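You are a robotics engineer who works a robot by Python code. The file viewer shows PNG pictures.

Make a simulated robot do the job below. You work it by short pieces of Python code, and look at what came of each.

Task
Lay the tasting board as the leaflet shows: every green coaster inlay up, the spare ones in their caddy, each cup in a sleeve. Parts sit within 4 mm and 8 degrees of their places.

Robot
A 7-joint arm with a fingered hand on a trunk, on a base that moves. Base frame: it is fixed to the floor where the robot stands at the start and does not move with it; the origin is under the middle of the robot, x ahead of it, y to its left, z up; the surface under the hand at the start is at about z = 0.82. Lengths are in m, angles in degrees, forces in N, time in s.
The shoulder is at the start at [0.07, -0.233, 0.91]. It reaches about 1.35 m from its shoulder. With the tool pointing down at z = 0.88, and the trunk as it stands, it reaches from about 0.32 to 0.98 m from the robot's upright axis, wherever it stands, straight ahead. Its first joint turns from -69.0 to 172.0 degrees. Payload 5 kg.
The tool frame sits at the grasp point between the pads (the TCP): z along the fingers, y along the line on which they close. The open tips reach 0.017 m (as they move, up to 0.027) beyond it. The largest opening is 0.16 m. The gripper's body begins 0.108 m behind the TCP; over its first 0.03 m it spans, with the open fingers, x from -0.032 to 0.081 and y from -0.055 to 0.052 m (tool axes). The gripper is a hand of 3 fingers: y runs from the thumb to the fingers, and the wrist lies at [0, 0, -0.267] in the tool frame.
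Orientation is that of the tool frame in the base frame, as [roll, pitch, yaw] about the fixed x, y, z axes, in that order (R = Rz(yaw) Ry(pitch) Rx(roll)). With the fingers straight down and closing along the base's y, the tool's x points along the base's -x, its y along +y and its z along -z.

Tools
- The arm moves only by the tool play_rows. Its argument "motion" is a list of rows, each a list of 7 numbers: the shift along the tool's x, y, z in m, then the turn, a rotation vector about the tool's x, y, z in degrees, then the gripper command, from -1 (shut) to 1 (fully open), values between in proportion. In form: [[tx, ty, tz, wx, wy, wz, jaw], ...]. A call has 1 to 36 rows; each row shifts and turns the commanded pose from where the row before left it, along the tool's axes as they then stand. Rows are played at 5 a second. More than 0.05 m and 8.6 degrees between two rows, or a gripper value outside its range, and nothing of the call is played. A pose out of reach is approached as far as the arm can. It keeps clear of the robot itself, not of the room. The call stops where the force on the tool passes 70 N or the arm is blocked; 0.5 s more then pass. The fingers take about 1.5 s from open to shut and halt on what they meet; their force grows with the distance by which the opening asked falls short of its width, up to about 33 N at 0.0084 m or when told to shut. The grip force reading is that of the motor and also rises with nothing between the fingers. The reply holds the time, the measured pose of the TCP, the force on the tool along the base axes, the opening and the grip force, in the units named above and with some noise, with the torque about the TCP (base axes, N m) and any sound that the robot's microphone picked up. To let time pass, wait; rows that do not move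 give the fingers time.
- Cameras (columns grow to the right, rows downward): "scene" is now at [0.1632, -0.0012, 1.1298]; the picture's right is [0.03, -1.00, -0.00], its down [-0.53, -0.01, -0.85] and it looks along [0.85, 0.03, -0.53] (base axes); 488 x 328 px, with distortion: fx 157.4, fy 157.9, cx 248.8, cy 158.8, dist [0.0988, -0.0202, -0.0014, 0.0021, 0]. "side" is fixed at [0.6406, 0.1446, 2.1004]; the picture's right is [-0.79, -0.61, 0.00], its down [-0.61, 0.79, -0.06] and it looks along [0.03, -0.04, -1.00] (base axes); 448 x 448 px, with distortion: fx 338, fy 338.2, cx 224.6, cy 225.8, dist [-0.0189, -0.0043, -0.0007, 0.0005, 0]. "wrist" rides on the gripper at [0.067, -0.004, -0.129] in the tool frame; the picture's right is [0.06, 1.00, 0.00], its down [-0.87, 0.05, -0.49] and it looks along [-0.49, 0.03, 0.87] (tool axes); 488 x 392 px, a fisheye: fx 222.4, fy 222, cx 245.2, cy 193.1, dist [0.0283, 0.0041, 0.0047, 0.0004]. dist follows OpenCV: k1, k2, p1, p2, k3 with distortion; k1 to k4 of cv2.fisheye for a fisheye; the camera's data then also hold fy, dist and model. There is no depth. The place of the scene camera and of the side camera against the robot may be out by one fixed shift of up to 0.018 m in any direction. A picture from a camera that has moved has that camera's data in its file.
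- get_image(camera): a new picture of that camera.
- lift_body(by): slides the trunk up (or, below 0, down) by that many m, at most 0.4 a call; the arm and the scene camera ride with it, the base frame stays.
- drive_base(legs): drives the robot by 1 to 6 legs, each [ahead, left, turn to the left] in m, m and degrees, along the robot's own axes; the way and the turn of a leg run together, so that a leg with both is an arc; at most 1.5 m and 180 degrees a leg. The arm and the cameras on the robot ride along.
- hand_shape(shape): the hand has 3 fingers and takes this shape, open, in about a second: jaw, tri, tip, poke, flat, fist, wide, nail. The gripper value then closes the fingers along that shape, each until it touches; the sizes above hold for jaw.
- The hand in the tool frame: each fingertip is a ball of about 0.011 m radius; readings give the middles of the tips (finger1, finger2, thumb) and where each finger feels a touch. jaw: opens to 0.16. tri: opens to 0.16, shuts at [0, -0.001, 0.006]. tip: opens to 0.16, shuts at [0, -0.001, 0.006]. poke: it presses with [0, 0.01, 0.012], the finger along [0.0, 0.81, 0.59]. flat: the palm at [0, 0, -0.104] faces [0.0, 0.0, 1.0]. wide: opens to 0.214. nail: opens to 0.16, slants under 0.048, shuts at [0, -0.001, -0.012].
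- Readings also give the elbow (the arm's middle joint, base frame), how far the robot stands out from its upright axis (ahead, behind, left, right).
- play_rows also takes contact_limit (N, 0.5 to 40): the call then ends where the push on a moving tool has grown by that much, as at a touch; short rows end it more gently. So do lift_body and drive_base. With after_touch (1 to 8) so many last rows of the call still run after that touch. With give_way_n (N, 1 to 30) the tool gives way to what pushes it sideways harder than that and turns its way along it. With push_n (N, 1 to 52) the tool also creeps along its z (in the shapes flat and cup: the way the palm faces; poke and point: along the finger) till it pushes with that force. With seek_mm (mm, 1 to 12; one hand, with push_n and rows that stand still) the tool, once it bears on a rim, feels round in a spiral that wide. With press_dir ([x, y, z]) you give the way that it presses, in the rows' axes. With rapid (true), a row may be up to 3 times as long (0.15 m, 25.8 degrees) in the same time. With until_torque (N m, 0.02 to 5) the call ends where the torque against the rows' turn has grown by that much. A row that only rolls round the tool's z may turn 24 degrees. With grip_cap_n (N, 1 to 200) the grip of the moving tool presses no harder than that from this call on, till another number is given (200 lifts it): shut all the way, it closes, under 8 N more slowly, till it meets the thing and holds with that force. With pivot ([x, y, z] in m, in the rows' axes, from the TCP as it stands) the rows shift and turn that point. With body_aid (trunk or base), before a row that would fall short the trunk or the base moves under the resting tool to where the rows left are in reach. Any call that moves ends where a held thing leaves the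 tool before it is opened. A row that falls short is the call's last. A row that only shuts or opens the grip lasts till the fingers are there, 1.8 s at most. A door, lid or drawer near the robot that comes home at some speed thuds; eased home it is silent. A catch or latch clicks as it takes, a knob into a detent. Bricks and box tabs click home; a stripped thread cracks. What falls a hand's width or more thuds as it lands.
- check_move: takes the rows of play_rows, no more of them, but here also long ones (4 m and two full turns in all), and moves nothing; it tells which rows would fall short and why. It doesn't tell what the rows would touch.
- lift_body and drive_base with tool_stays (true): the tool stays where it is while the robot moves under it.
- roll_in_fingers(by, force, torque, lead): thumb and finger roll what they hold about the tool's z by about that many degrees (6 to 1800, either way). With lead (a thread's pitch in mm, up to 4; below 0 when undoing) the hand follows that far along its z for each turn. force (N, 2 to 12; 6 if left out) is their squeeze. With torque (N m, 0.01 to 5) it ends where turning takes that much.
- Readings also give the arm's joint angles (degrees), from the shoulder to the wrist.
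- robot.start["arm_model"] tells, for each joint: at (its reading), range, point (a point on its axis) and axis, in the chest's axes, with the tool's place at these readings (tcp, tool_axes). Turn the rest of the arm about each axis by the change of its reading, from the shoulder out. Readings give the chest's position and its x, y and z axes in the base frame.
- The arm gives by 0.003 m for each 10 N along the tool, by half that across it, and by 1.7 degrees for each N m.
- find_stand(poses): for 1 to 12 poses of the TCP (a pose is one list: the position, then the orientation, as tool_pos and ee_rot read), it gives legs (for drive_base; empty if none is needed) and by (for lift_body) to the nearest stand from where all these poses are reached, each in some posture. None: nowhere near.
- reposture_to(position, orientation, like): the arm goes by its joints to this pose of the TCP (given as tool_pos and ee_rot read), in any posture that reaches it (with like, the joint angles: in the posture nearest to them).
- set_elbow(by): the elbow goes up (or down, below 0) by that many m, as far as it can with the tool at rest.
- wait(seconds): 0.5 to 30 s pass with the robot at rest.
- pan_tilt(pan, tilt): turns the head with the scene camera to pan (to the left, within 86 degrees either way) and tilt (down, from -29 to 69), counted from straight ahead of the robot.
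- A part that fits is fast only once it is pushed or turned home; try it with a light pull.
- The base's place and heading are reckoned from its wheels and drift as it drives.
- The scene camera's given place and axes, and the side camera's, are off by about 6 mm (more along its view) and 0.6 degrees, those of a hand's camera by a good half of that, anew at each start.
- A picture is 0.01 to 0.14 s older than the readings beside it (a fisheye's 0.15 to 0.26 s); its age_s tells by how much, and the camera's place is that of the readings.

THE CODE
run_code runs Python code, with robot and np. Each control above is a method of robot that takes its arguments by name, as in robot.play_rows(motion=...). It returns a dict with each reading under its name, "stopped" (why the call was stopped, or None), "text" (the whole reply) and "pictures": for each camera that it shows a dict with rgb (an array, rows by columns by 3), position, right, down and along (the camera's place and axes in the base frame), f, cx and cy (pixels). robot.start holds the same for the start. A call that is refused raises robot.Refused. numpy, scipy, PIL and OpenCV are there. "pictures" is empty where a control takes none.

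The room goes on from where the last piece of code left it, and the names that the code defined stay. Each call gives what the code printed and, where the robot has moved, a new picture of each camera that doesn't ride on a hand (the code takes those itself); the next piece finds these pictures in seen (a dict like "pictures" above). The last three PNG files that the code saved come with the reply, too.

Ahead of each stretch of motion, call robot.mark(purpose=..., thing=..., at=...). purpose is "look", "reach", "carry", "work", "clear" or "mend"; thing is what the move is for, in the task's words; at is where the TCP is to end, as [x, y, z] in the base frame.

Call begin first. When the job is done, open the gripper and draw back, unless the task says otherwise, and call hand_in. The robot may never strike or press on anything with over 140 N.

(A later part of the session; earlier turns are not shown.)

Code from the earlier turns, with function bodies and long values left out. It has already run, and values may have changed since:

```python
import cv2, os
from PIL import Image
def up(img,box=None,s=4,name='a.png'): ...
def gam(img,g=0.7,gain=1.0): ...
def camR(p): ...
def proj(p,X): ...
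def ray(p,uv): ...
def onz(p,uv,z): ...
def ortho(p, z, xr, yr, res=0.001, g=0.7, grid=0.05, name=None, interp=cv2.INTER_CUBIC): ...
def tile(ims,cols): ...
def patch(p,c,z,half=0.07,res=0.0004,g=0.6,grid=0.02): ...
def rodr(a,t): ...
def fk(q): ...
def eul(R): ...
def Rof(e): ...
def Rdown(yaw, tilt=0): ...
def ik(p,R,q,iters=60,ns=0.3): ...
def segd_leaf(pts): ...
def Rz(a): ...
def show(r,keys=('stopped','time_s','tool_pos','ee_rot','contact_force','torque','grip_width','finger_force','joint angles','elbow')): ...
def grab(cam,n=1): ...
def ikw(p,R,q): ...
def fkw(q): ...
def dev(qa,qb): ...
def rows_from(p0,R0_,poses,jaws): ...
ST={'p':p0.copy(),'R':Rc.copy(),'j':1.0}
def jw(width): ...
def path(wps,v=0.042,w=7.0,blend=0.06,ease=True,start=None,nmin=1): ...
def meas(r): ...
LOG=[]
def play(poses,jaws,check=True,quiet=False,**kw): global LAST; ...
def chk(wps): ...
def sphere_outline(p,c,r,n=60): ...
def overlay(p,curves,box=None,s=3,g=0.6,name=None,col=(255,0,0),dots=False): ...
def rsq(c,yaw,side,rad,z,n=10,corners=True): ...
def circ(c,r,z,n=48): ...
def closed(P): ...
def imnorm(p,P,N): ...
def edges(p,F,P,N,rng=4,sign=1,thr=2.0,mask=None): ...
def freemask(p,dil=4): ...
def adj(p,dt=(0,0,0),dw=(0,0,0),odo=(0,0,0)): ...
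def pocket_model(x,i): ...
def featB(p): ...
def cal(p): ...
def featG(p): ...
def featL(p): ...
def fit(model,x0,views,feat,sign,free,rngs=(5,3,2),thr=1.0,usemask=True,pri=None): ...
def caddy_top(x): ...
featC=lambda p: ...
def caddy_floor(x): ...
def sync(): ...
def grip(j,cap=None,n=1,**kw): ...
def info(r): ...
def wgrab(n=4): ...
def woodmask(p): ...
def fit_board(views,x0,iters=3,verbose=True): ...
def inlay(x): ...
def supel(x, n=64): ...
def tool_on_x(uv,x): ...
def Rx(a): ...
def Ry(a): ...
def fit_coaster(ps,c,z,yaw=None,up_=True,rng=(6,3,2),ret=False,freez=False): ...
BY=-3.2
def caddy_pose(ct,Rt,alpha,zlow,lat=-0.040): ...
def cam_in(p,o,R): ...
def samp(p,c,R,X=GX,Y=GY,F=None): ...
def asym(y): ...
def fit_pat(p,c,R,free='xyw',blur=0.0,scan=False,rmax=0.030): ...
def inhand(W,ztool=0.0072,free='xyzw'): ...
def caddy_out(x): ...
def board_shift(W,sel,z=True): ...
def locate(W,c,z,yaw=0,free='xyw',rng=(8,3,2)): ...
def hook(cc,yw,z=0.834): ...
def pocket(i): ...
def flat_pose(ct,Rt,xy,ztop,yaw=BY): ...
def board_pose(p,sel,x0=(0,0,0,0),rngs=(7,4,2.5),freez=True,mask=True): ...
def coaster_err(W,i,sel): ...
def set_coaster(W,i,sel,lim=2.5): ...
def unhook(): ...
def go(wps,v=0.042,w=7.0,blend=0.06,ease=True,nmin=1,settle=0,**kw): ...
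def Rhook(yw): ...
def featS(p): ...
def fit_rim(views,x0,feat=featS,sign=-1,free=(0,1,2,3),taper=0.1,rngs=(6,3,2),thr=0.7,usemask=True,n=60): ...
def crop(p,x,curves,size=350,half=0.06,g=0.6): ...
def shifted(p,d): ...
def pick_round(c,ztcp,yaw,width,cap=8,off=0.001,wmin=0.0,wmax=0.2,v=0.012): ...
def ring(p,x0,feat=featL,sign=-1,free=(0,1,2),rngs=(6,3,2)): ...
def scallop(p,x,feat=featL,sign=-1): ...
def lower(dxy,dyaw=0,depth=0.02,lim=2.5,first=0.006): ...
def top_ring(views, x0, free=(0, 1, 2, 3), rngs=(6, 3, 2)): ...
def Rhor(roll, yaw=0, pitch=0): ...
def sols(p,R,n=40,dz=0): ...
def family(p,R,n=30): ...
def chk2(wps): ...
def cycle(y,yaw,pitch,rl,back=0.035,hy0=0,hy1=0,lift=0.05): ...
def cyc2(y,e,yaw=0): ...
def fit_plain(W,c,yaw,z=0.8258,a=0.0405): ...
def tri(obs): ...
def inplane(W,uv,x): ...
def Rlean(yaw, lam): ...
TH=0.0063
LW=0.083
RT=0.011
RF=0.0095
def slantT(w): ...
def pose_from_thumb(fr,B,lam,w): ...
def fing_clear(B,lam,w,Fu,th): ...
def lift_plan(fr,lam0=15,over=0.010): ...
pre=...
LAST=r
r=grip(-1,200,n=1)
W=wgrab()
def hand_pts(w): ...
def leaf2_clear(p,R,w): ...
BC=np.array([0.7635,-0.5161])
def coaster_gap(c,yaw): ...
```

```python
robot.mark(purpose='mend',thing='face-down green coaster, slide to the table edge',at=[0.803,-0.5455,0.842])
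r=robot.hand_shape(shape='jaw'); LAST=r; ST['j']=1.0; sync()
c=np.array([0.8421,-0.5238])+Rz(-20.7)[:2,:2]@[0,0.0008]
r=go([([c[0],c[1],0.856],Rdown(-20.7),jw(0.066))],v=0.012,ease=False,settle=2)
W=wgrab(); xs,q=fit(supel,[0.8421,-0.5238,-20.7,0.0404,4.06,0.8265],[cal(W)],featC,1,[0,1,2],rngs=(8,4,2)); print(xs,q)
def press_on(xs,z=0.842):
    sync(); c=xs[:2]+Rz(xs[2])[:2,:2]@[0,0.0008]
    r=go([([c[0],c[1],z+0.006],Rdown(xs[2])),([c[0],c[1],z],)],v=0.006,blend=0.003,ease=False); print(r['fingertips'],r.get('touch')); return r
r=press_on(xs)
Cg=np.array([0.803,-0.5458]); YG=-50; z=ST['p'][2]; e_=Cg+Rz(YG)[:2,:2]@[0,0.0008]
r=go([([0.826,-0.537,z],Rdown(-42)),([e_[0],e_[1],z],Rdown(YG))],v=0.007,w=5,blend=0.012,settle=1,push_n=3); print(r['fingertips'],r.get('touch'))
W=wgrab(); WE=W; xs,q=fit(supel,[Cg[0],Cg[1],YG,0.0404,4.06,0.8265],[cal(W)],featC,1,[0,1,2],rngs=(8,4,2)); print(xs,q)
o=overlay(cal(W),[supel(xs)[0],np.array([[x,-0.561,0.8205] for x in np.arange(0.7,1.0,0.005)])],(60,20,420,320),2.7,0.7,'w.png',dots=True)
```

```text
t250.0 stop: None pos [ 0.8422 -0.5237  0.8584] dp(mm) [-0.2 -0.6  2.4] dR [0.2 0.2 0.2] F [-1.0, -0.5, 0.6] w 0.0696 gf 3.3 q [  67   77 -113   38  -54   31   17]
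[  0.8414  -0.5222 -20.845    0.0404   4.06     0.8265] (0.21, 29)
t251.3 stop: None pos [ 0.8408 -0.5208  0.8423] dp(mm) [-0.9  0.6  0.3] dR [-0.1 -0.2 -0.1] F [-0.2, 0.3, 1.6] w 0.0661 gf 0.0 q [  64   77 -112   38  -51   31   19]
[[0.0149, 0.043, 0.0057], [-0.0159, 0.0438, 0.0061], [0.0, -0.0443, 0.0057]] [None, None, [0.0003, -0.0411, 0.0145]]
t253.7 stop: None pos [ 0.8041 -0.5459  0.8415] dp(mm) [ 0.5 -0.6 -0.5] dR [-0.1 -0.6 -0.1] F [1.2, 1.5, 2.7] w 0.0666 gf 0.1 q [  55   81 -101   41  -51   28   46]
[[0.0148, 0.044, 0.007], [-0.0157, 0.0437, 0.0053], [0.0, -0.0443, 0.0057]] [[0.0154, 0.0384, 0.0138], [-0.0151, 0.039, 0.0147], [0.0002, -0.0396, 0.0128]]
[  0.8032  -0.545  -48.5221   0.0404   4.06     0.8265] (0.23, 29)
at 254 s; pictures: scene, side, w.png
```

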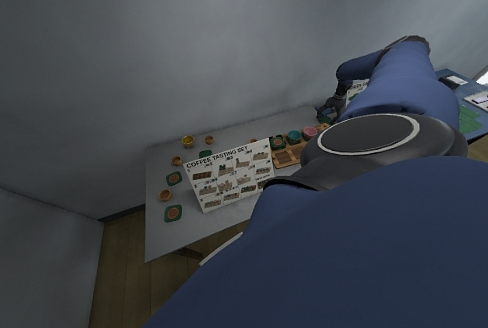

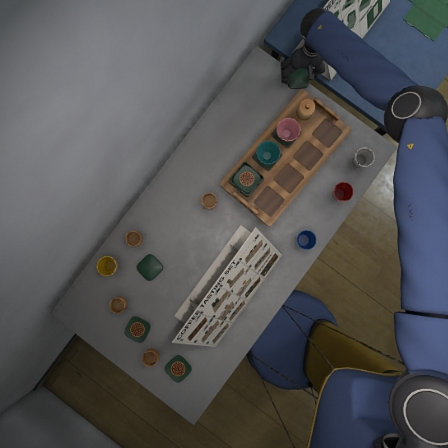

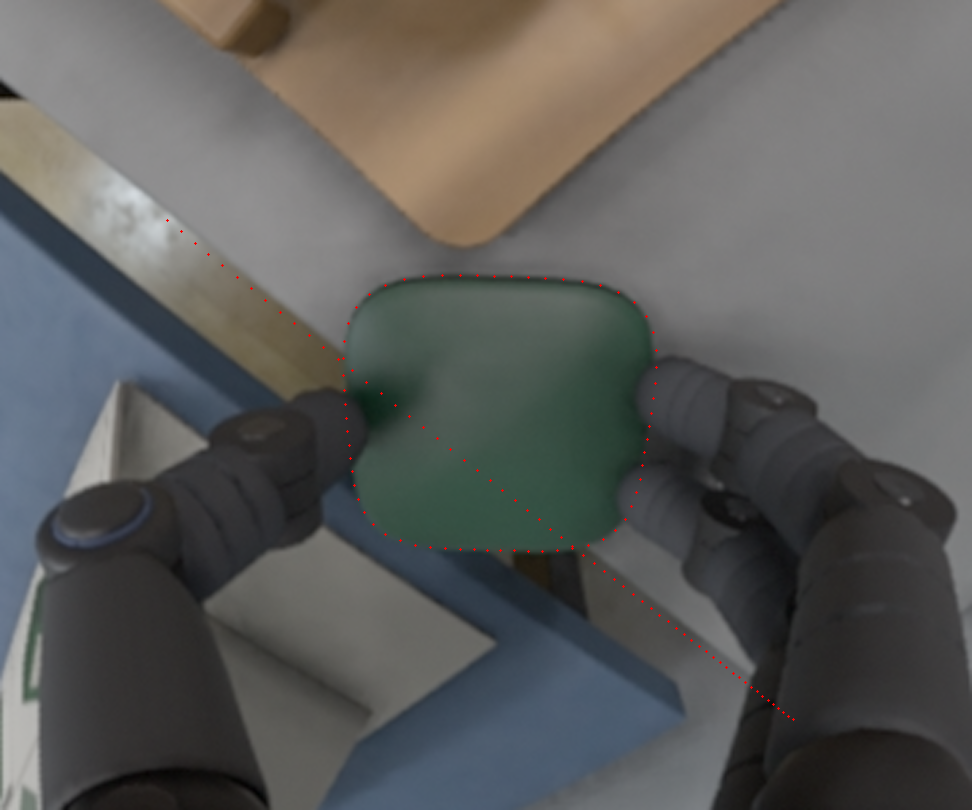

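```python
def lift_plan2(fr,lam0=28,w0=0.05,over=0.003,show=True):
    out=[]; s=0.0055; rho=None; prev=None
    tab=[(0,lam0,w0,0),(5,lam0,w0,0),(12,lam0,w0-0.004,0.2),(20,lam0,w0-0.009,0.6),(28,lam0,w0-0.014,1),(36,lam0-1,0.031,1),(44,lam0-3,0.027,1),(52,min(21,lam0-4),0.023,1),(60,17,0.019,1),(68,14,0.015,1),(74,12.5,0.015,1),(77,12,0.015,1)]
    for th,lam,w,sl in tab:
        t=np.radians(th); Fu=LW/2+sl*over; ax=np.array([-np.cos(t),np.sin(t)]); n=np.array([np.sin(t),np.cos(t)]); al=slantT(w)+lam
        if th+al<=90:
            a=np.radians(al); B=np.array([Fu,0])+LW*ax-s*np.array([-np.sin(a),np.cos(a)])-RT*np.array([np.cos(a),np.sin(a)])
        else:
            rho=LW-s-RT*np.radians(th+al-90)*1.15; B=np.array([Fu,0])+rho*ax-RT*n
        p,R=pose_from_thumb(fr,B,lam,w); out.append((p,R,jw(w)))
        if show: print(th,'B',np.round(B*1e3,1),'alpha %.0f'%al,'rho',None if rho is None else round(rho*1e3),'finger clear',fing_clear(B,lam,w,Fu,th),'leaflet',leaf2_clear(p,R,w)[0],'tcp',p)
    return out
yg=-49.0; FR=(np.array([0.8035,-0.5455])+Rz(yg)[:2,:2]@[0.0015,0],yg,0.821)
LP=lift_plan2(FR)
PB=[((-0.052,0.020),4,0.078),((-0.056,0.010),13,0.068),((-0.056,-0.004),22,0.057),((-0.053,-0.0135),28,0.05)]
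pre=[pose_from_thumb(FR,B,l,w)+(jw(w),) for B,l,w in PB]
for (B,l,w),P in zip(PB,pre): print(fing_clear(B,l,w,LW/2,0),leaf2_clear(P[0],P[1],w)[0])
sync(); print(chk2([(a,b) for a,b,c in pre+LP])['text'])
```

```text
0 B [-45.3 -11.7] alpha 45 rho None finger clear 3.2 leaflet 11.9 tcp [ 0.7927 -0.5569  0.8308]
5 B [-45.   -4.5] alpha 45 rho None finger clear 8.6 leaflet 13.4 tcp [ 0.7929 -0.5567  0.838 ]
12 B [-42.7   5.5] alpha 46 rho None finger clear 13.3 leaflet 16.2 tcp [ 0.7934 -0.5563  0.847 ]
20 B [-38.   16.5] alpha 48 rho None finger clear 17.0 leaflet 19.8 tcp [ 0.7952 -0.5547  0.8569]
28 B [-31.8  27. ] alpha 49 rho None finger clear 19.4 leaflet 23.6 tcp [ 0.7983 -0.552   0.8662]
36 B [-25.5  36.8] alpha 50 rho None finger clear 19.2 leaflet 27.7 tcp [ 0.8015 -0.5492  0.8745]
44 B [-18.4  45.5] alpha 49 rho 77 finger clear 18.0 leaflet 32.4 tcp [ 0.806  -0.5453  0.8815]
52 B [-10.8  52.9] alpha 46 rho 76 finger clear 15.3 leaflet 38.0 tcp [ 0.8111 -0.5409  0.8867]
60 B [-2.3 59.1] alpha 43 rho 75 finger clear 12.2 leaflet 42.7 tcp [ 0.8167 -0.536   0.8909]
68 B [ 6.9 63.7] alpha 42 rho 73 finger clear 8.8 leaflet 45.5 tcp [ 0.8225 -0.5309  0.8941]
74 B [14.  66.4] alpha 40 rho 72 finger clear 9.1 leaflet 48.3 tcp [ 0.8281 -0.5261  0.8963]
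77 B [17.7 67.3] alpha 40 rho 72 finger clear 9.2 leaflet 49.8 tcp [ 0.8309 -0.5237  0.8971]
11.0 29.5
11.0 22.4
6.5 14.3
1.3 9.2
every row is in reach
fingertips at the last pose, as now bent (base frame): [[0.854, -0.482, 0.898], [0.874, -0.505, 0.899], [0.798, -0.551, 0.882]]
at 254 s; pictures: scene, side
```

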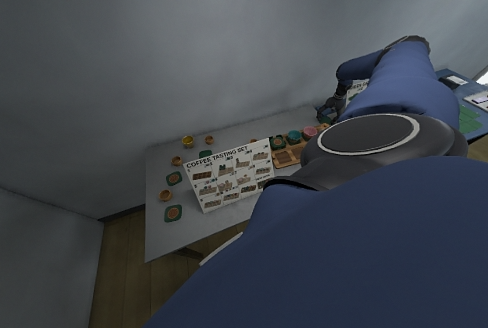

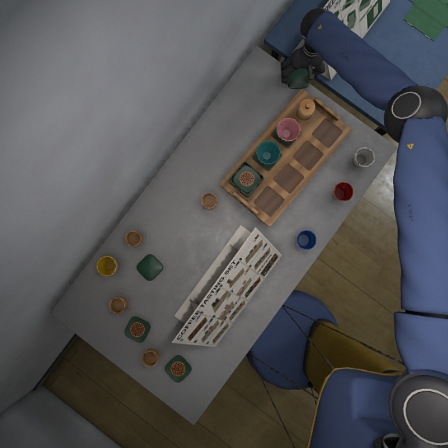

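```python
PB=[((-0.052,0.020),4,0.078),((-0.056,0.010),13,0.068),((-0.056,-0.003),22,0.058),((-0.054,-0.010),28,0.053)]
pre=[pose_from_thumb(FR,B,l,w)+(jw(w),) for B,l,w in PB]
robot.mark(purpose='reach',thing='face-down green coaster, its overhanging edge',at=list(np.round(pre[-1][0],4)))
sync(); r=play([(ST['p']+[0,0,0.0065],ST['R'])],[ST['j']],check=False); sync()
r=go(pre,v=0.008,w=4.5,blend=0.004,ease=False,settle=1,contact_limit=3); print(r['fingertips'],r.get('touch'))
def tips_u(FR,r=None):
    r=r or LAST; pm,Rm=meas(r); U=Rz(FR[1])@[0,1,0]
    for t in r['fingertips']: P=pm+Rm@np.array(t)-np.r_[FR[0],FR[2]]; print(' u,z,lat',np.round([P@U*1e3,P[2]*1e3,P@np.cross(U,[0,0,1])*1e3],1))
W=wgrab(); xs,q=fit(supel,[0.8032,-0.545,-48.5,0.0404,4.06,0.8265],[cal(W)],featC,1,[0,1,2],rngs=(8,4,2)); print(xs,q); tips_u(FR)
o=overlay(cal(W),[supel(xs)[0],np.array([[x,-0.561,0.8205] for x in np.arange(0.7,1.0,0.005)])],(20,20,420,320),2.4,0.7,'w.png',dots=True)
```

```text
t254.5 stop: None pos [ 0.8032 -0.5438  0.8466] dp(mm) [-0.9  2.1 -1.4] dR [0.  0.3 0.2] F [0.1, 0.3, -0.7] w 0.0658 gf 0.1 q [  56   82 -101   42  -52   27   46]
t257.3 stop: None pos [ 0.7868 -0.5627  0.8345] dp(mm) [-0.3 -1.   1.3] dR [-0.1  0.2 -0. ] F [-0.4, 0.2, 0.1] w 0.053 gf 0.0 q [ 18  85 -89  43  14  49  84]
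[[0.0141, 0.037, 0.0074], [-0.0143, 0.0361, 0.0069], [-0.0002, -0.0383, 0.0055]] None
[  0.8027  -0.5474 -49.4572   0.0404   4.06     0.8265] (0.53, 34)
 u,z,lat [ 12.3  24.2 -13.6]
 u,z,lat [11.3 24.2 14.8]
 u,z,lat [-55.2  -9.2   0.7]
at 257 s; pictures: scene, side, w.png
```

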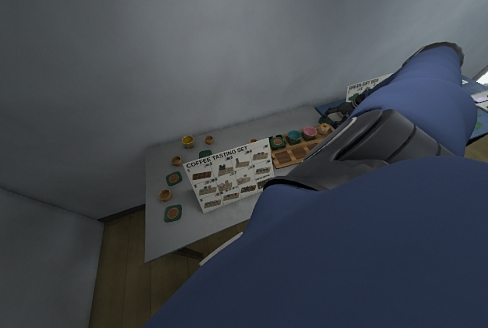

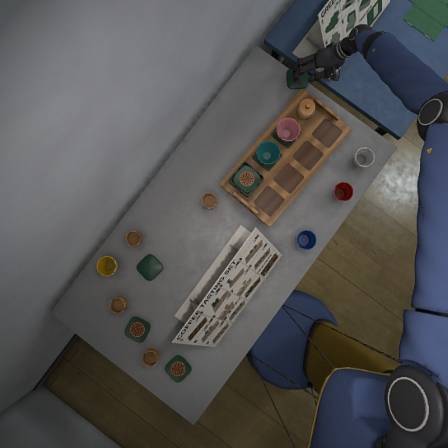

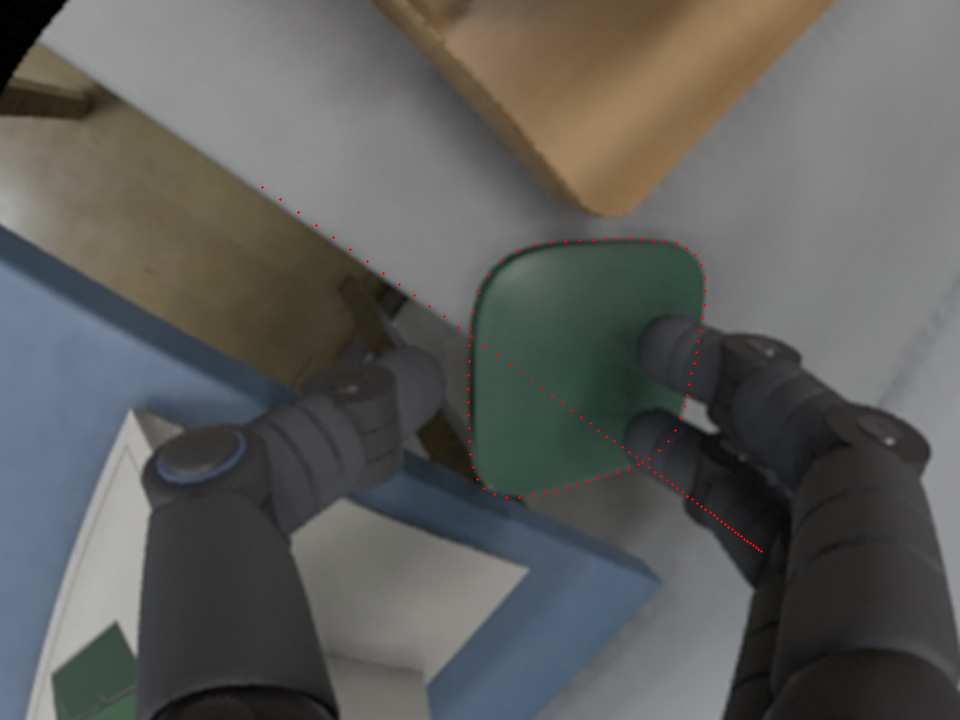

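```python
robot.mark(purpose='work',thing='face-down green coaster, tip it up',at=list(np.round(LP[-1][0],4)))
sync()
first=pose_from_thumb(FR,(-0.051,-0.0125),28,0.05)+(jw(0.0495),)
seq=[first]+LP[:9]
r=play([(a,b) for a,b,c in seq],[c for a,b,c in seq]); print(r['fingertips'],r.get('touch'), r['text'].split('\n')[-1]); tips_u(FR)
W=wgrab(); WT1=W
Image.fromarray(gam(cv2.resize(W['f32'],None,fx=2,fy=2,interpolation=cv2.INTER_CUBIC).clip(0,255),0.7)).save('w.png')
```

```text
t260.4 stop: None pos [ 0.8172 -0.5376  0.891 ] dp(mm) [ 0.5 -1.6  0.1] dR [-0.   0.  -0.4] F [-0.3, -0.3, 0.3] w 0.0185 gf 0.1 q [ 37  90 -83  50 -35  38  53]
[[0.0152, 0.02, 0.0057], [-0.015, 0.02, 0.0055], [0.0004, -0.0211, 0.0047]] None head pan, tilt: [-45.0, 55.0]
 u,z,lat [ 36.4  70.4 -13.5]
 u,z,lat [36.2 70.6 16.7]
 u,z,lat [-3.3 59.3  1. ]
at 260 s; pictures: scene, side, w.png
```

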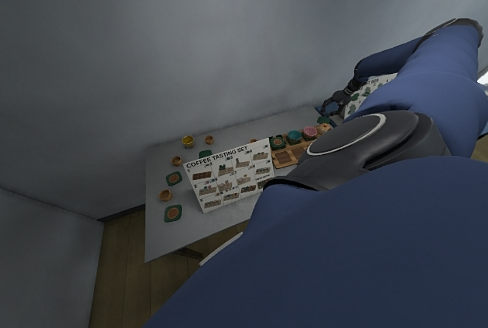

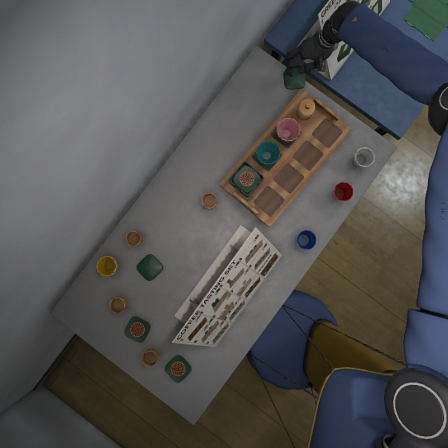

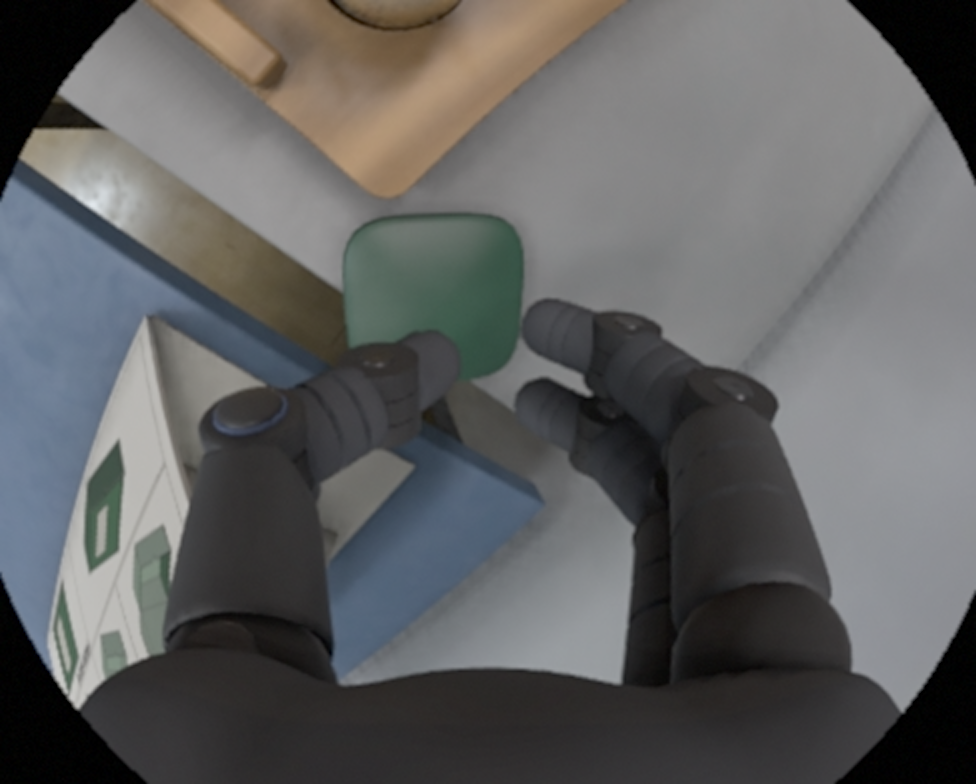

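```python
xs0=xs.copy()
xs,q=fit(supel,[0.812,-0.538,-49,0.0404,4.06,0.8265],[cal(W)],featC,1,[0,1,2],rngs=(8,4,2)); print(xs,q)
U=Rz(FR[1])@[0,1,0]; d=xs[:2]-xs0[:2]; print('moved along u',d@U[:2]*1e3,'lat',d@np.cross(U,[0,0,1])[:2]*1e3)
o=overlay(cal(W),[supel(xs)[0],np.array([[x,-0.561,0.8205] for x in np.arange(0.7,1.0,0.005)])],(120,60,320,260),4,0.7,'w.png',dots=True)
print(LOG[-1]['text'])
```

```text
[  0.8111  -0.5397 -48.5993   0.0404   4.06     0.8265] (0.17, 42)
moved along u 11.453555140093252 lat -0.3430670235668374
time_s: 260.4
tool_pos: [0.8172, -0.5376, 0.891]
ee_rot: [163.0, 0.0, 130.6]
contact_force: [-0.3, -0.3, 0.3]
torque: [-0.01, 0.06, -0.01]
grip_width: 0.0185
finger_force: 0.1
shape: jaw
fingertips: [[0.0152, 0.02, 0.0057], [-0.015, 0.02, 0.0055], [0.0004, -0.0211, 0.0047]]
joint angles: [36.7, 89.6, -83.3, 49.9, -35.3, 38.5, 52.8]
elbow: [0.4179, -0.3508, 1.4555]
joints allow a turn about the tool's z of: [120.0, -220.0]
trunk travel left (down, up): [-0.877, 0.063]
robot x, y, heading: [-0.0033, 0.333, 24.4]
stands out: [0.445, 0.28, 0.28, 1.215]
chest position: [0.0045, 0.321, 1.486]
chest axes: [[0.9091, 0.4167, -0.0016], [-0.4167, 0.909, 0.0079], [0.0047, -0.0065, 1.0]]
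head pan, tilt: [-45.0, 55.0]
at 260 s; pictures: w.png
```

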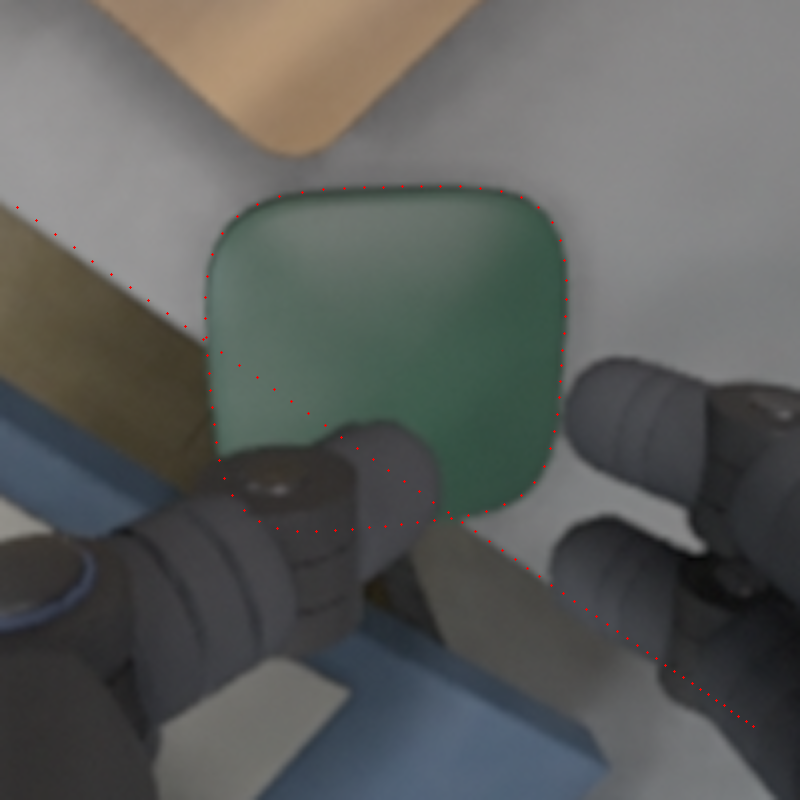

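```python
RT=0.0115
def lock_state(th,sf=None,s=0.013,hf=0.0128):
    """coaster frame: x up-slope from the foot, y toward the plain face. returns finger centre, thumb centre (coaster frame), w, lam, beta"""
    t=np.radians(th)
    if sf is None:
        he=0.002*np.sin(t)+TH*np.cos(t); a=np.arcsin(np.clip((hf-he)/RF,-1,1))+t
        Fc=np.array([0.002-RF*np.cos(a),TH+RF*np.sin(a)]) if a<np.pi/2 else np.array([(hf-(TH+RF)*np.cos(t))/np.sin(t),TH+RF])
    else: Fc=np.array([sf,TH+RF])
    be=40
    for i in range(30):
        b=np.radians(be)
        Bc=np.array([LW+RT*np.cos(b)-s*np.sin(b),-(RT*np.sin(b)+s*np.cos(b))]) if be<=90 else np.array([LW-s-0.5*RT*(b-np.pi/2),-RT])
        d=Fc-Bc; lr=np.degrees(np.arctan2(d[1],-d[0])); w=np.hypot(*d)-0.021; be=0.5*be+0.5*(slantT(w)+lr)
    return Fc,Bc,w,lr-th,be
def to_uz(P,th,Fu):
    t=np.radians(th); return np.array([Fu,0])+P[0]*np.array([-np.cos(t),np.sin(t)])+P[1]*np.array([np.sin(t),np.cos(t)])
TAB=[(0,None),(6,None),(13,None),(20,None),(27,None),(34,None),(41,None),(48,0.006),(54,0.017),(59,0.028),(63,0.038),(66,0.046),(69,0.052),(71,0.056),(73,0.0595),(75,0.062),(77,0.0645),(79,0.0665)]
def lock_plan(fr,s=0.013,tight=0.002,show=False):
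    out=[]; wl=None
    for th,sf in TAB:
        Fc,Bc,w,lam,be=lock_state(th,sf,s); Fu=LW/2
        B=to_uz(Bc,th,Fu); Fz=to_uz(Fc,th,Fu); p,R=pose_from_thumb(fr,B,lam,w); wc=w-tight
        if wl is not None and wl-wc<0.0032: wc=wl if wl-wc<0.0016 else wl-0.0032
        wl=wc; out.append((p,R,jw(wc)))
        if show: print(th,'w %.1f cmd %.1f lam %.1f beta %.0f'%(w*1e3,wc*1e3,lam,be),'thumb',np.round(B*1e3,1),'fingers',np.round(Fz*1e3,1),'leaflet',leaf2_clear(p,R,w)[0])
    return out
_=lock_plan((np.array([0.812,-0.541]),-35,0.821),show=True)
sync()
for yaw in (-30,-35,-40,-45):
  for cx in (0.803,0.81):
    U=Rz(yaw)@[0,1,0]; cy=-0.5735+0.0415*U[1]; fr=(np.array([cx,cy]),yaw,0.821); L=lock_plan(fr); p,R,j=L[0]
    t=chk2([([cx,cy,0.85],Rdown(yaw))]+[(a,b) for a,b,c in L])['text'].split('\n')[0]
    q=np.array(LAST['joint angles']); mx=0
    for a,b,c in L: q,err,pts=ikw(a,b,q); mx=max(mx,pts[4:,0].max())
    print(yaw,cx,round(cy,4),'leaflet',leaf2_clear(p,R,0.086)[0],'board',coaster_gap(fr[0],yaw),'wrist x',round(mx,3),t[:140])
```

```text
0 w 75.8 cmd 73.8 lam 17.8 beta 27 thumb [-45.7 -16.8] fingers [46.4 12.8] leaflet 7.9
6 w 75.3 cmd 73.8 lam 12.3 beta 28 thumb [-46.8  -7.7] fingers [47.3 12.8] leaflet 11.6
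13 w 74.5 cmd 73.8 lam 5.9 beta 29 thumb [-46.9   3. ] fingers [48.2 12.8] leaflet 16.2
20 w 73.6 cmd 70.6 lam -0.5 beta 30 thumb [-45.6  13.6] fingers [49.  12.8] leaflet 22.7
27 w 72.4 cmd 70.6 lam -6.9 beta 31 thumb [-43.1  24. ] fingers [49.7 12.8] leaflet 30.6
34 w 71.1 cmd 70.6 lam -13.2 beta 32 thumb [-39.3  33.9] fingers [50.3 12.8] leaflet 39.7
41 w 69.5 cmd 67.4 lam -19.6 beta 33 thumb [-34.4  43.2] fingers [50.8 12.8] leaflet 49.9
48 w 64.4 cmd 62.4 lam -25.2 beta 36 thumb [-28.   51.4] fingers [49.2 15. ] leaflet 59.9
54 w 52.3 cmd 50.3 lam -27.1 beta 43 thumb [-21.   56.5] fingers [44.3 23. ] leaflet 66.0
59 w 40.2 cmd 38.2 lam -26.6 beta 53 thumb [-14.1  59.5] fingers [40.6 32.1] leaflet 69.4
63 w 29.1 cmd 27.1 lam -23.4 beta 63 thumb [-7.7 61. ] fingers [38.3 41. ] leaflet 70.0
66 w 20.2 cmd 18.2 lam -18.3 beta 74 thumb [-1.9 61.4] fingers [37.2 48.4] leaflet 68.6
69 w 13.5 cmd 11.5 lam -13.0 beta 84 thumb [ 4.  61.9] fingers [37.6 54.2] leaflet 67.5
71 w 9.6 cmd 7.6 lam -7.7 beta 92 thumb [ 7.9 62.2] fingers [38.2 58.1] leaflet 65.4
73 w 7.9 cmd 4.4 lam -2.1 beta 101 thumb [10.3 62.6] fingers [39.2 61.5] leaflet 62.3
75 w 7.0 cmd 4.4 lam 2.0 beta 107 thumb [12.7 63. ] fingers [40.7 64. ] leaflet 57.5
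77 w 6.5 cmd 4.4 lam 6.4 beta 114 thumb [15.1 63.3] fingers [42.4 66.4] leaflet 52.0
79 w 6.3 cmd 4.4 lam 9.7 beta 119 thumb [17.4 63.7] fingers [44.3 68.3] leaflet 48.6
-30 0.803 -0.5376 leaflet 4.7 board 3.5 wrist x 0.892 every row is in reach
-30 0.81 -0.5376 leaflet 7.4 board 9.6 wrist x 0.899 every row is in reach
-35 0.803 -0.5395 leaflet 5.7 board 4.5 wrist x 0.905 every row is in reach
-35 0.81 -0.5395 leaflet 7.1 board 10.1 wrist x 0.913 every row is in reach
-40 0.803 -0.5417 leaflet 8.6 board 5.2 wrist x 0.921 every row is in reach
-40 0.81 -0.5417 leaflet 8.6 board 10.6 wrist x 0.926 every row is in reach
-45 0.803 -0.5442 leaflet 12.7 board 6.6 wrist x 0.925 every row is in reach
-45 0.81 -0.5442 leaflet 11.7 board 11.5 wrist x 0.926 every row is in reach
at 260 s; pictures: scene, side
```

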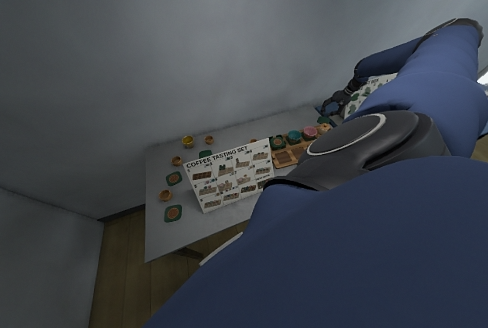

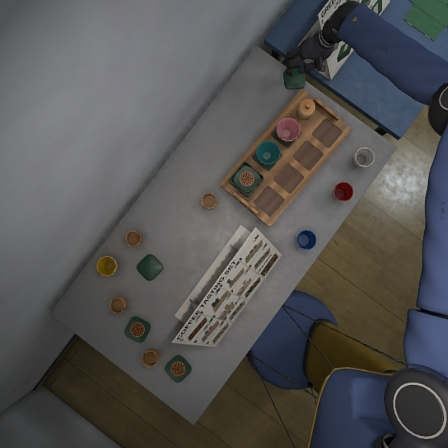

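```python
def pose_from_fing(fr,Fz,lam,w):
    C,yaw,zt=fr; U=Rz(yaw)@[0,1,0]; R=Rlean(yaw,lam)
    return np.r_[C,zt]+Fz[0]*U+[0,0,Fz[1]]-R@np.array([0,w/2+0.0097,0.006]),R
def table_edge(W,y0=-0.562,xr=(0.66,0.76),z=0.8205):
    mod=lambda v:(np.array([[x,v[0],z] for x in np.arange(xr[0],xr[1],0.004)]),np.array([[0,-1.,0]]*len(np.arange(xr[0],xr[1],0.004))))
    v,q=fit(mod,[y0],[cal(W)],featL,-1,[0],rngs=(5,3),usemask=False); print(' table edge',v,q); return v[0]
ye=table_edge(WT1); print('coaster inside by',xs[1]-ye)
yg=-48.6; U=Rz(yg)@[0,1,0]; FR=(xs[:2]-0.0095*U[:2],yg,0.821)
p,R=pose_from_fing(FR,(0.060,0.027),16,0.098); print(leaf2_clear(p,R,0.098),leaf2_clear(*pose_from_fing(FR,(0.059,0.0128),16,0.098),0.098))
robot.mark(purpose='mend',thing='face-down green coaster, its overhanging edge',at=list(np.round(pose_from_fing(FR,(0.059,0.0128),16,0.098)[0],4)))
sync()
r=go([(p+[0.002,0.002,0.02],R,jw(0.098)),(p,)],v=0.012,blend=0.008,settle=2); tips_u(FR)
W=wgrab(); xs,q=fit(supel,xs,[cal(W)],featC,1,[0,1,2],rngs=(8,4,2)); print(xs,q); ye=table_edge(W); print('coaster inside by',xs[1]-ye)
o=overlay(cal(W),[supel(xs)[0],np.array([[x,ye,0.8205] for x in np.arange(0.7,1.0,0.005)])],(20,20,420,320),2.4,0.7,'w.png',dots=True)
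```

```text
table edge [-0.5624] (0.03, 25)
coaster inside by 0.02269430803852568
(np.float64(19.0), array([ 0.   , -0.084, -0.062])) (np.float64(15.5), array([ 0.   , -0.084, -0.062]))
t262.5 stop: None pos [ 0.8046 -0.5451  0.8367] dp(mm) [-0.8 -0.4 -0.9] dR [-0.1 -0.1  0.3] F [-0.7, -0.8, -0.1] w 0.0974 gf 0.0 q [ 32  86 -84  46 -30  40  54]
 u,z,lat [ 60.4  25.5 -15.3]
 u,z,lat [60.  25.2 14.3]
 u,z,lat [-55.3  -5.8  -0.5]
[  0.8129  -0.5385 -48.8598   0.0404   4.06     0.8265] (0.23, 34)
 table edge [-0.5607] (0.2, 25)
coaster inside by 0.022193695619819098
at 263 s; pictures: scene, side, w.png
```

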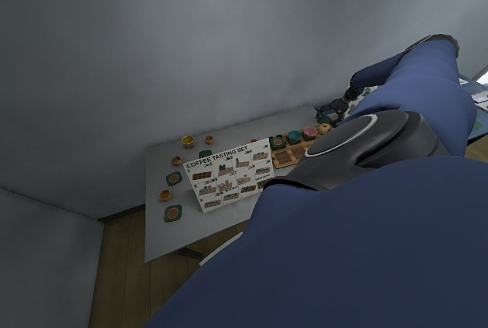

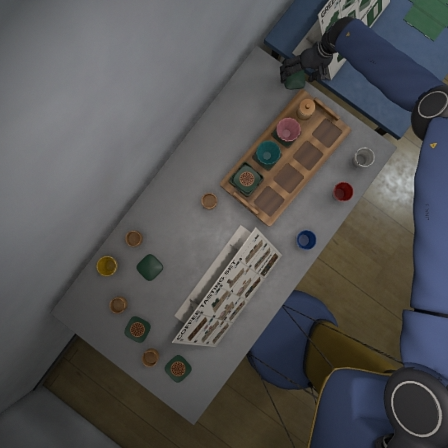

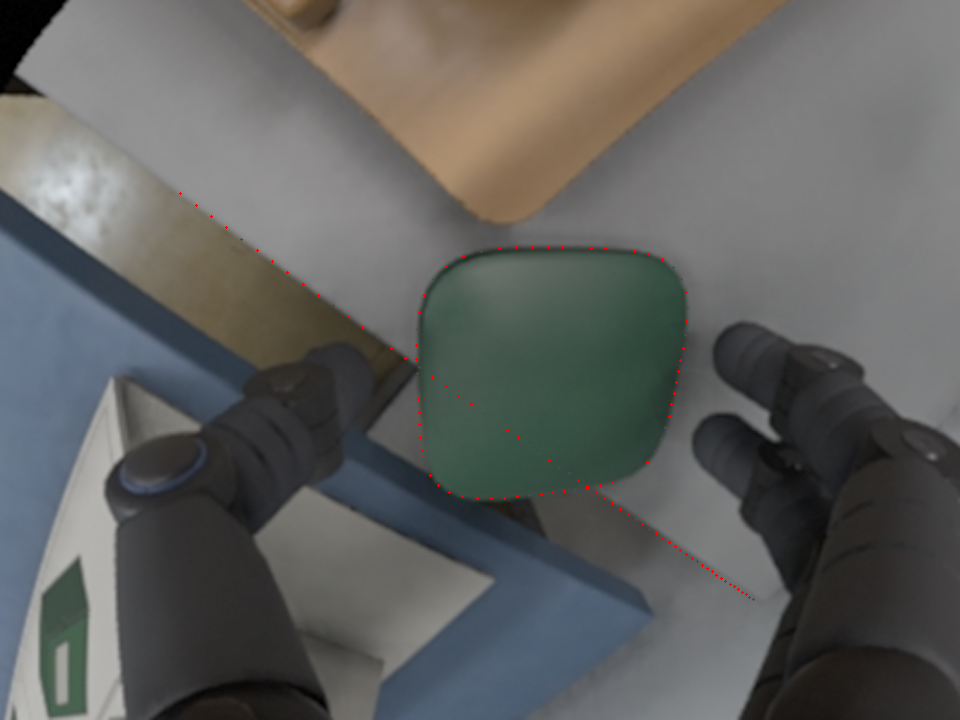

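```python
yg=-48.8; U=Rz(yg)@[0,1,0]; FR=(xs[:2]-0.0095*U[:2],yg,0.821); sync()
p,R=pose_from_fing(FR,(0.060,0.016),16,0.098); p2,R=pose_from_fing(FR,(0.060,0.008),16,0.098)
r=go([(p,R),(p2,)],v=0.002,blend=0.001,ease=False,contact_limit=2); print(r['fingertips'],r.get('touch')); tips_u(FR)
pm,Rm=meas(r); print([None if t is None else np.round(pm+Rm@np.array(t),4) for t in (r.get('touch') or [])])
```

```text
t265.2 stop: stopped in row 10: the force on the tool changed by as much as was asked; the commanded pose now lies on the row's line, as far along as the tool got pos [ 0.8102 -0.5422  0.821 ] dp(mm) [3.  1.3 2.4] dR [-0.1  0.   0.1] F [-0.3, -0.3, 0.5] w 0.0974 gf 0.2 q [ 31  84 -84  44 -29  40  55]
[[0.0155, 0.0604, 0.0064], [-0.0145, 0.0602, 0.0072], [0.0006, -0.0601, 0.0051]] None
 u,z,lat [ 64.8  10.4 -14.7]
 u,z,lat [64.9  9.6 15.3]
 u,z,lat [-51.4 -21.4   0.5]
[]
at 265 s; pictures: scene, side
```

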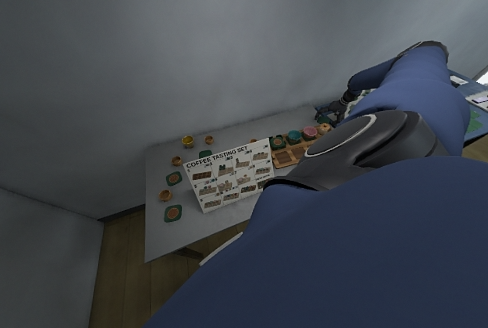

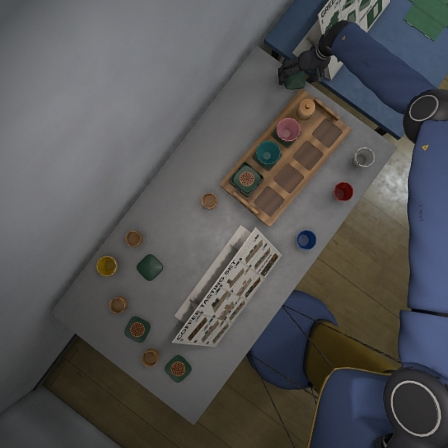

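```python
W=wgrab(6); print(W['position'],W['sd'])
pm,Rm=W['tool']; print('tool from camera',W['position']-Rm@np.array([0.067,-0.004,-0.129]),pm)
xs1,q=fit(supel,xs,[cal(W)],featC,1,[0,1,2],rngs=(8,4,2)); print(xs1,q); ye=table_edge(W); print('coaster inside by',xs1[1]-ye)
xs1b,q=fit(supel,xs1,[cal(W)],featC,1,[0,1,2,5],rngs=(4,2)); print(xs1b,q)
o=overlay(cal(W),[supel(xs1)[0],np.array([[x,ye,0.8205] for x in np.arange(0.7,1.0,0.005)])],(20,20,420,320),2.4,0.7,'w.png',dots=True)
```

```text
[ 0.7358 -0.5176  0.9438] [0. 0. 0.]
tool from camera [ 0.8096 -0.5422  0.8209] [ 0.8102 -0.5422  0.821 ]
[  0.8123  -0.5381 -48.5443   0.0404   4.06     0.8265] (0.11, 25)
 table edge [-0.5603] (0.26, 23)
coaster inside by 0.022235284112238296
[  0.8125  -0.5381 -48.4439   0.0404   4.06     0.8257] (0.14, 29)
at 265 s; pictures: w.png
```

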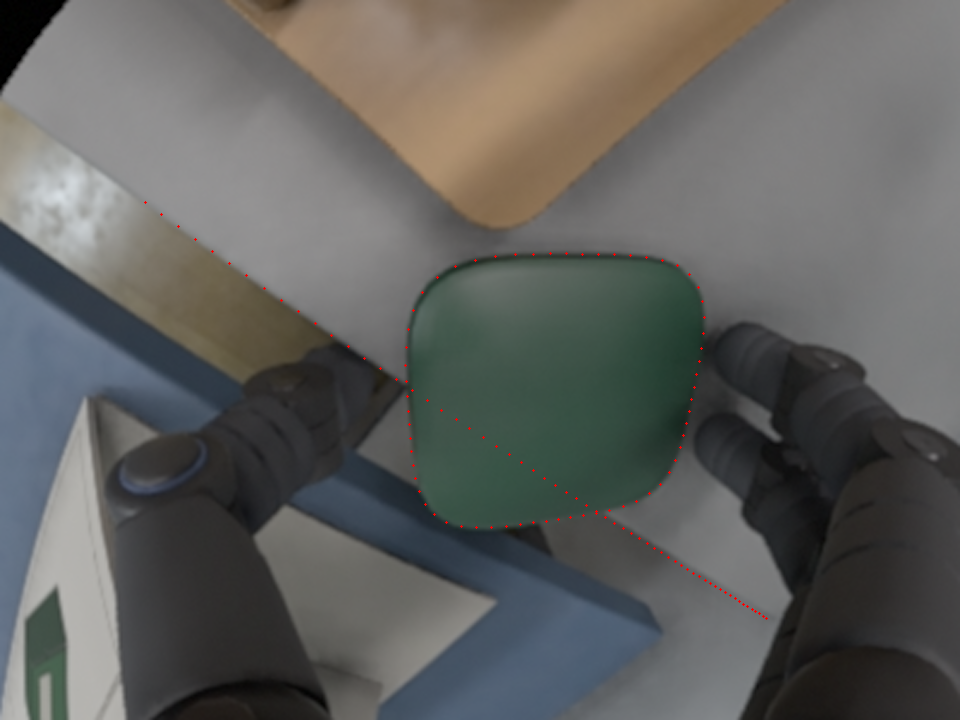

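```python
FR=(xs1[:2]-0.0092*U[:2],-48.6,0.8190); sync()
LP=lock_plan(FR); Fc,Bc,w0,lam0,be=lock_state(0)
rows=[pose_from_fing(FR,(u,0.0128),l,w)+(jw(w),) for u,l,w in [(0.059,16.3,0.093),(0.055,16.8,0.088),(0.051,17.3,0.083),(0.0475,17.7,0.078)]]+[LP[0]]*3
r=play([(a,b) for a,b,c in rows],[c for a,b,c in rows],grip_cap_n=3); print(r['fingertips'],r.get('touch'),r.get('mean force')); tips_u(FR)
pm,Rm=meas(r)
def touch_u(FR,r=None):
    r=r or LAST; pm,Rm=meas(r); U=Rz(FR[1])@[0,1,0]
    for t in (r.get('touch') or []):
        if t is not None: P=pm+Rm@np.array(t)-np.r_[FR[0],FR[2]]; print(' touch u,z,lat',np.round([P@U*1e3,P[2]*1e3,P@np.cross(U,[0,0,1])*1e3],1))
        else: print(' touch none')
touch_u(FR)
W=wgrab(); xs2,q=fit(supel,[FR[0][0],FR[0][1],-48.6,0.0404,4.06,0.8258],[cal(W)],featC,1,[0,1,2],rngs=(8,4,2)); print(xs2,q,FR)
o=overlay(cal(W),[supel(xs2)[0],np.array([[x,ye,0.8205] for x in np.arange(0.7,1.0,0.005)])],(120,70,380,280),3.5,0.6,'w.png',dots=True)
```

```text
t267.1 stop: None pos [ 0.8027 -0.5448  0.8231] dp(mm) [-2.3 -0.4  1.1] dR [ 0.3 -0.2 -0. ] F [0.4, -0.3, 0.5] w 0.0735 gf 0.1 q [ 26  85 -82  44 -24  43  58]
[[0.0146, 0.0489, 0.006], [-0.0148, 0.0485, 0.0059], [-0.0001, -0.049, 0.0051]] [[0.0157, 0.0391, 0.0107], [-0.0146, 0.0398, 0.0107], [-0.0002, -0.0411, -0.0101]] [0.12, 0.27, 0.49]
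 u,z,lat [ 45.9  13.7 -15.8]
 u,z,lat [45.5 13.6 13.6]
 u,z,lat [-47.4 -16.   -1.2]
 touch u,z,lat [ 38.1   6.2 -17. ]
 touch u,z,lat [38.7  6.3 13.3]
 touch u,z,lat [-44.6   0.9  -1.1]
[  0.8036  -0.5474 -47.8801   0.0404   4.06     0.8258] (0.18, 31) (array([ 0.8053, -0.5441]), -48.6, 0.819)
at 267 s; pictures: scene, side, w.png
```

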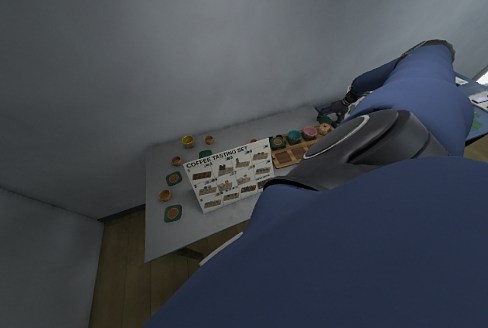

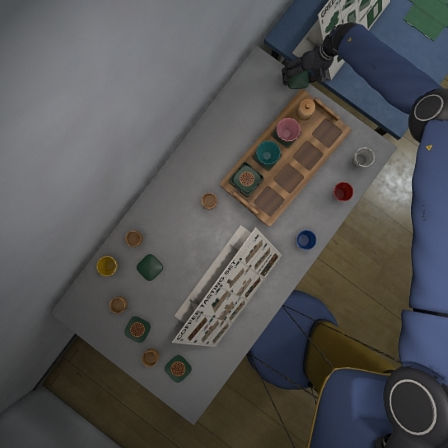

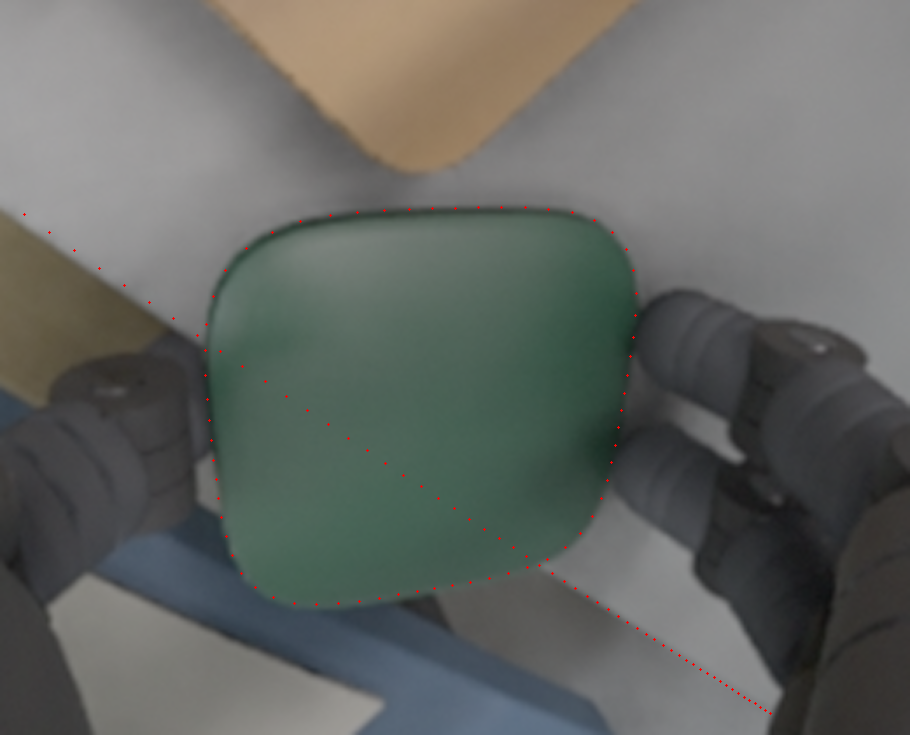

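```python
robot.mark(purpose='work',thing='face-down green coaster, tip it up',at=list(np.round(LP[-1][0],4)))
seq=LP[1:7]
r=play([(a,b) for a,b,c in seq],[c for a,b,c in seq]); print(r['fingertips'],r.get('touch'), r['text'].split('\n')[-1]); tips_u(FR); touch_u(FR)
W=wgrab(); WT1=W
Image.fromarray(gam(cv2.resize(W['f32'],None,fx=2,fy=2,interpolation=cv2.INTER_CUBIC).clip(0,255),0.7)).save('w.png')
```

```text
t268.9 stop: None pos [ 0.8143 -0.5398  0.8521] dp(mm) [ 1.  -2.7  0.7] dR [ 1.2  0.3 -0.2] F [1.0, 0.1, 1.2] w 0.0643 gf 1.7 q [  60   62 -118   13  -70   32   34]
[[0.0142, 0.0419, 0.0067], [-0.0153, 0.0431, 0.0058], [-0.0001, -0.0445, 0.0046]] [[0.0149, 0.0357, 0.0139], [-0.0175, 0.0389, 0.0169], [-0.0004, -0.0385, -0.0163]] head pan, tilt: [-45.0, 54.9]
 u,z,lat [ 47.   13.3 -11.8]
 u,z,lat [48.4 13.2 17.7]
 u,z,lat [-34.   43.3   2.8]
 touch u,z,lat [ 38.8   8.6 -12.6]
 touch u,z,lat [40.8  4.1 19.7]
 touch u,z,lat [-21.5  61.1   3.5]
at 269 s; pictures: scene, side, w.png
```

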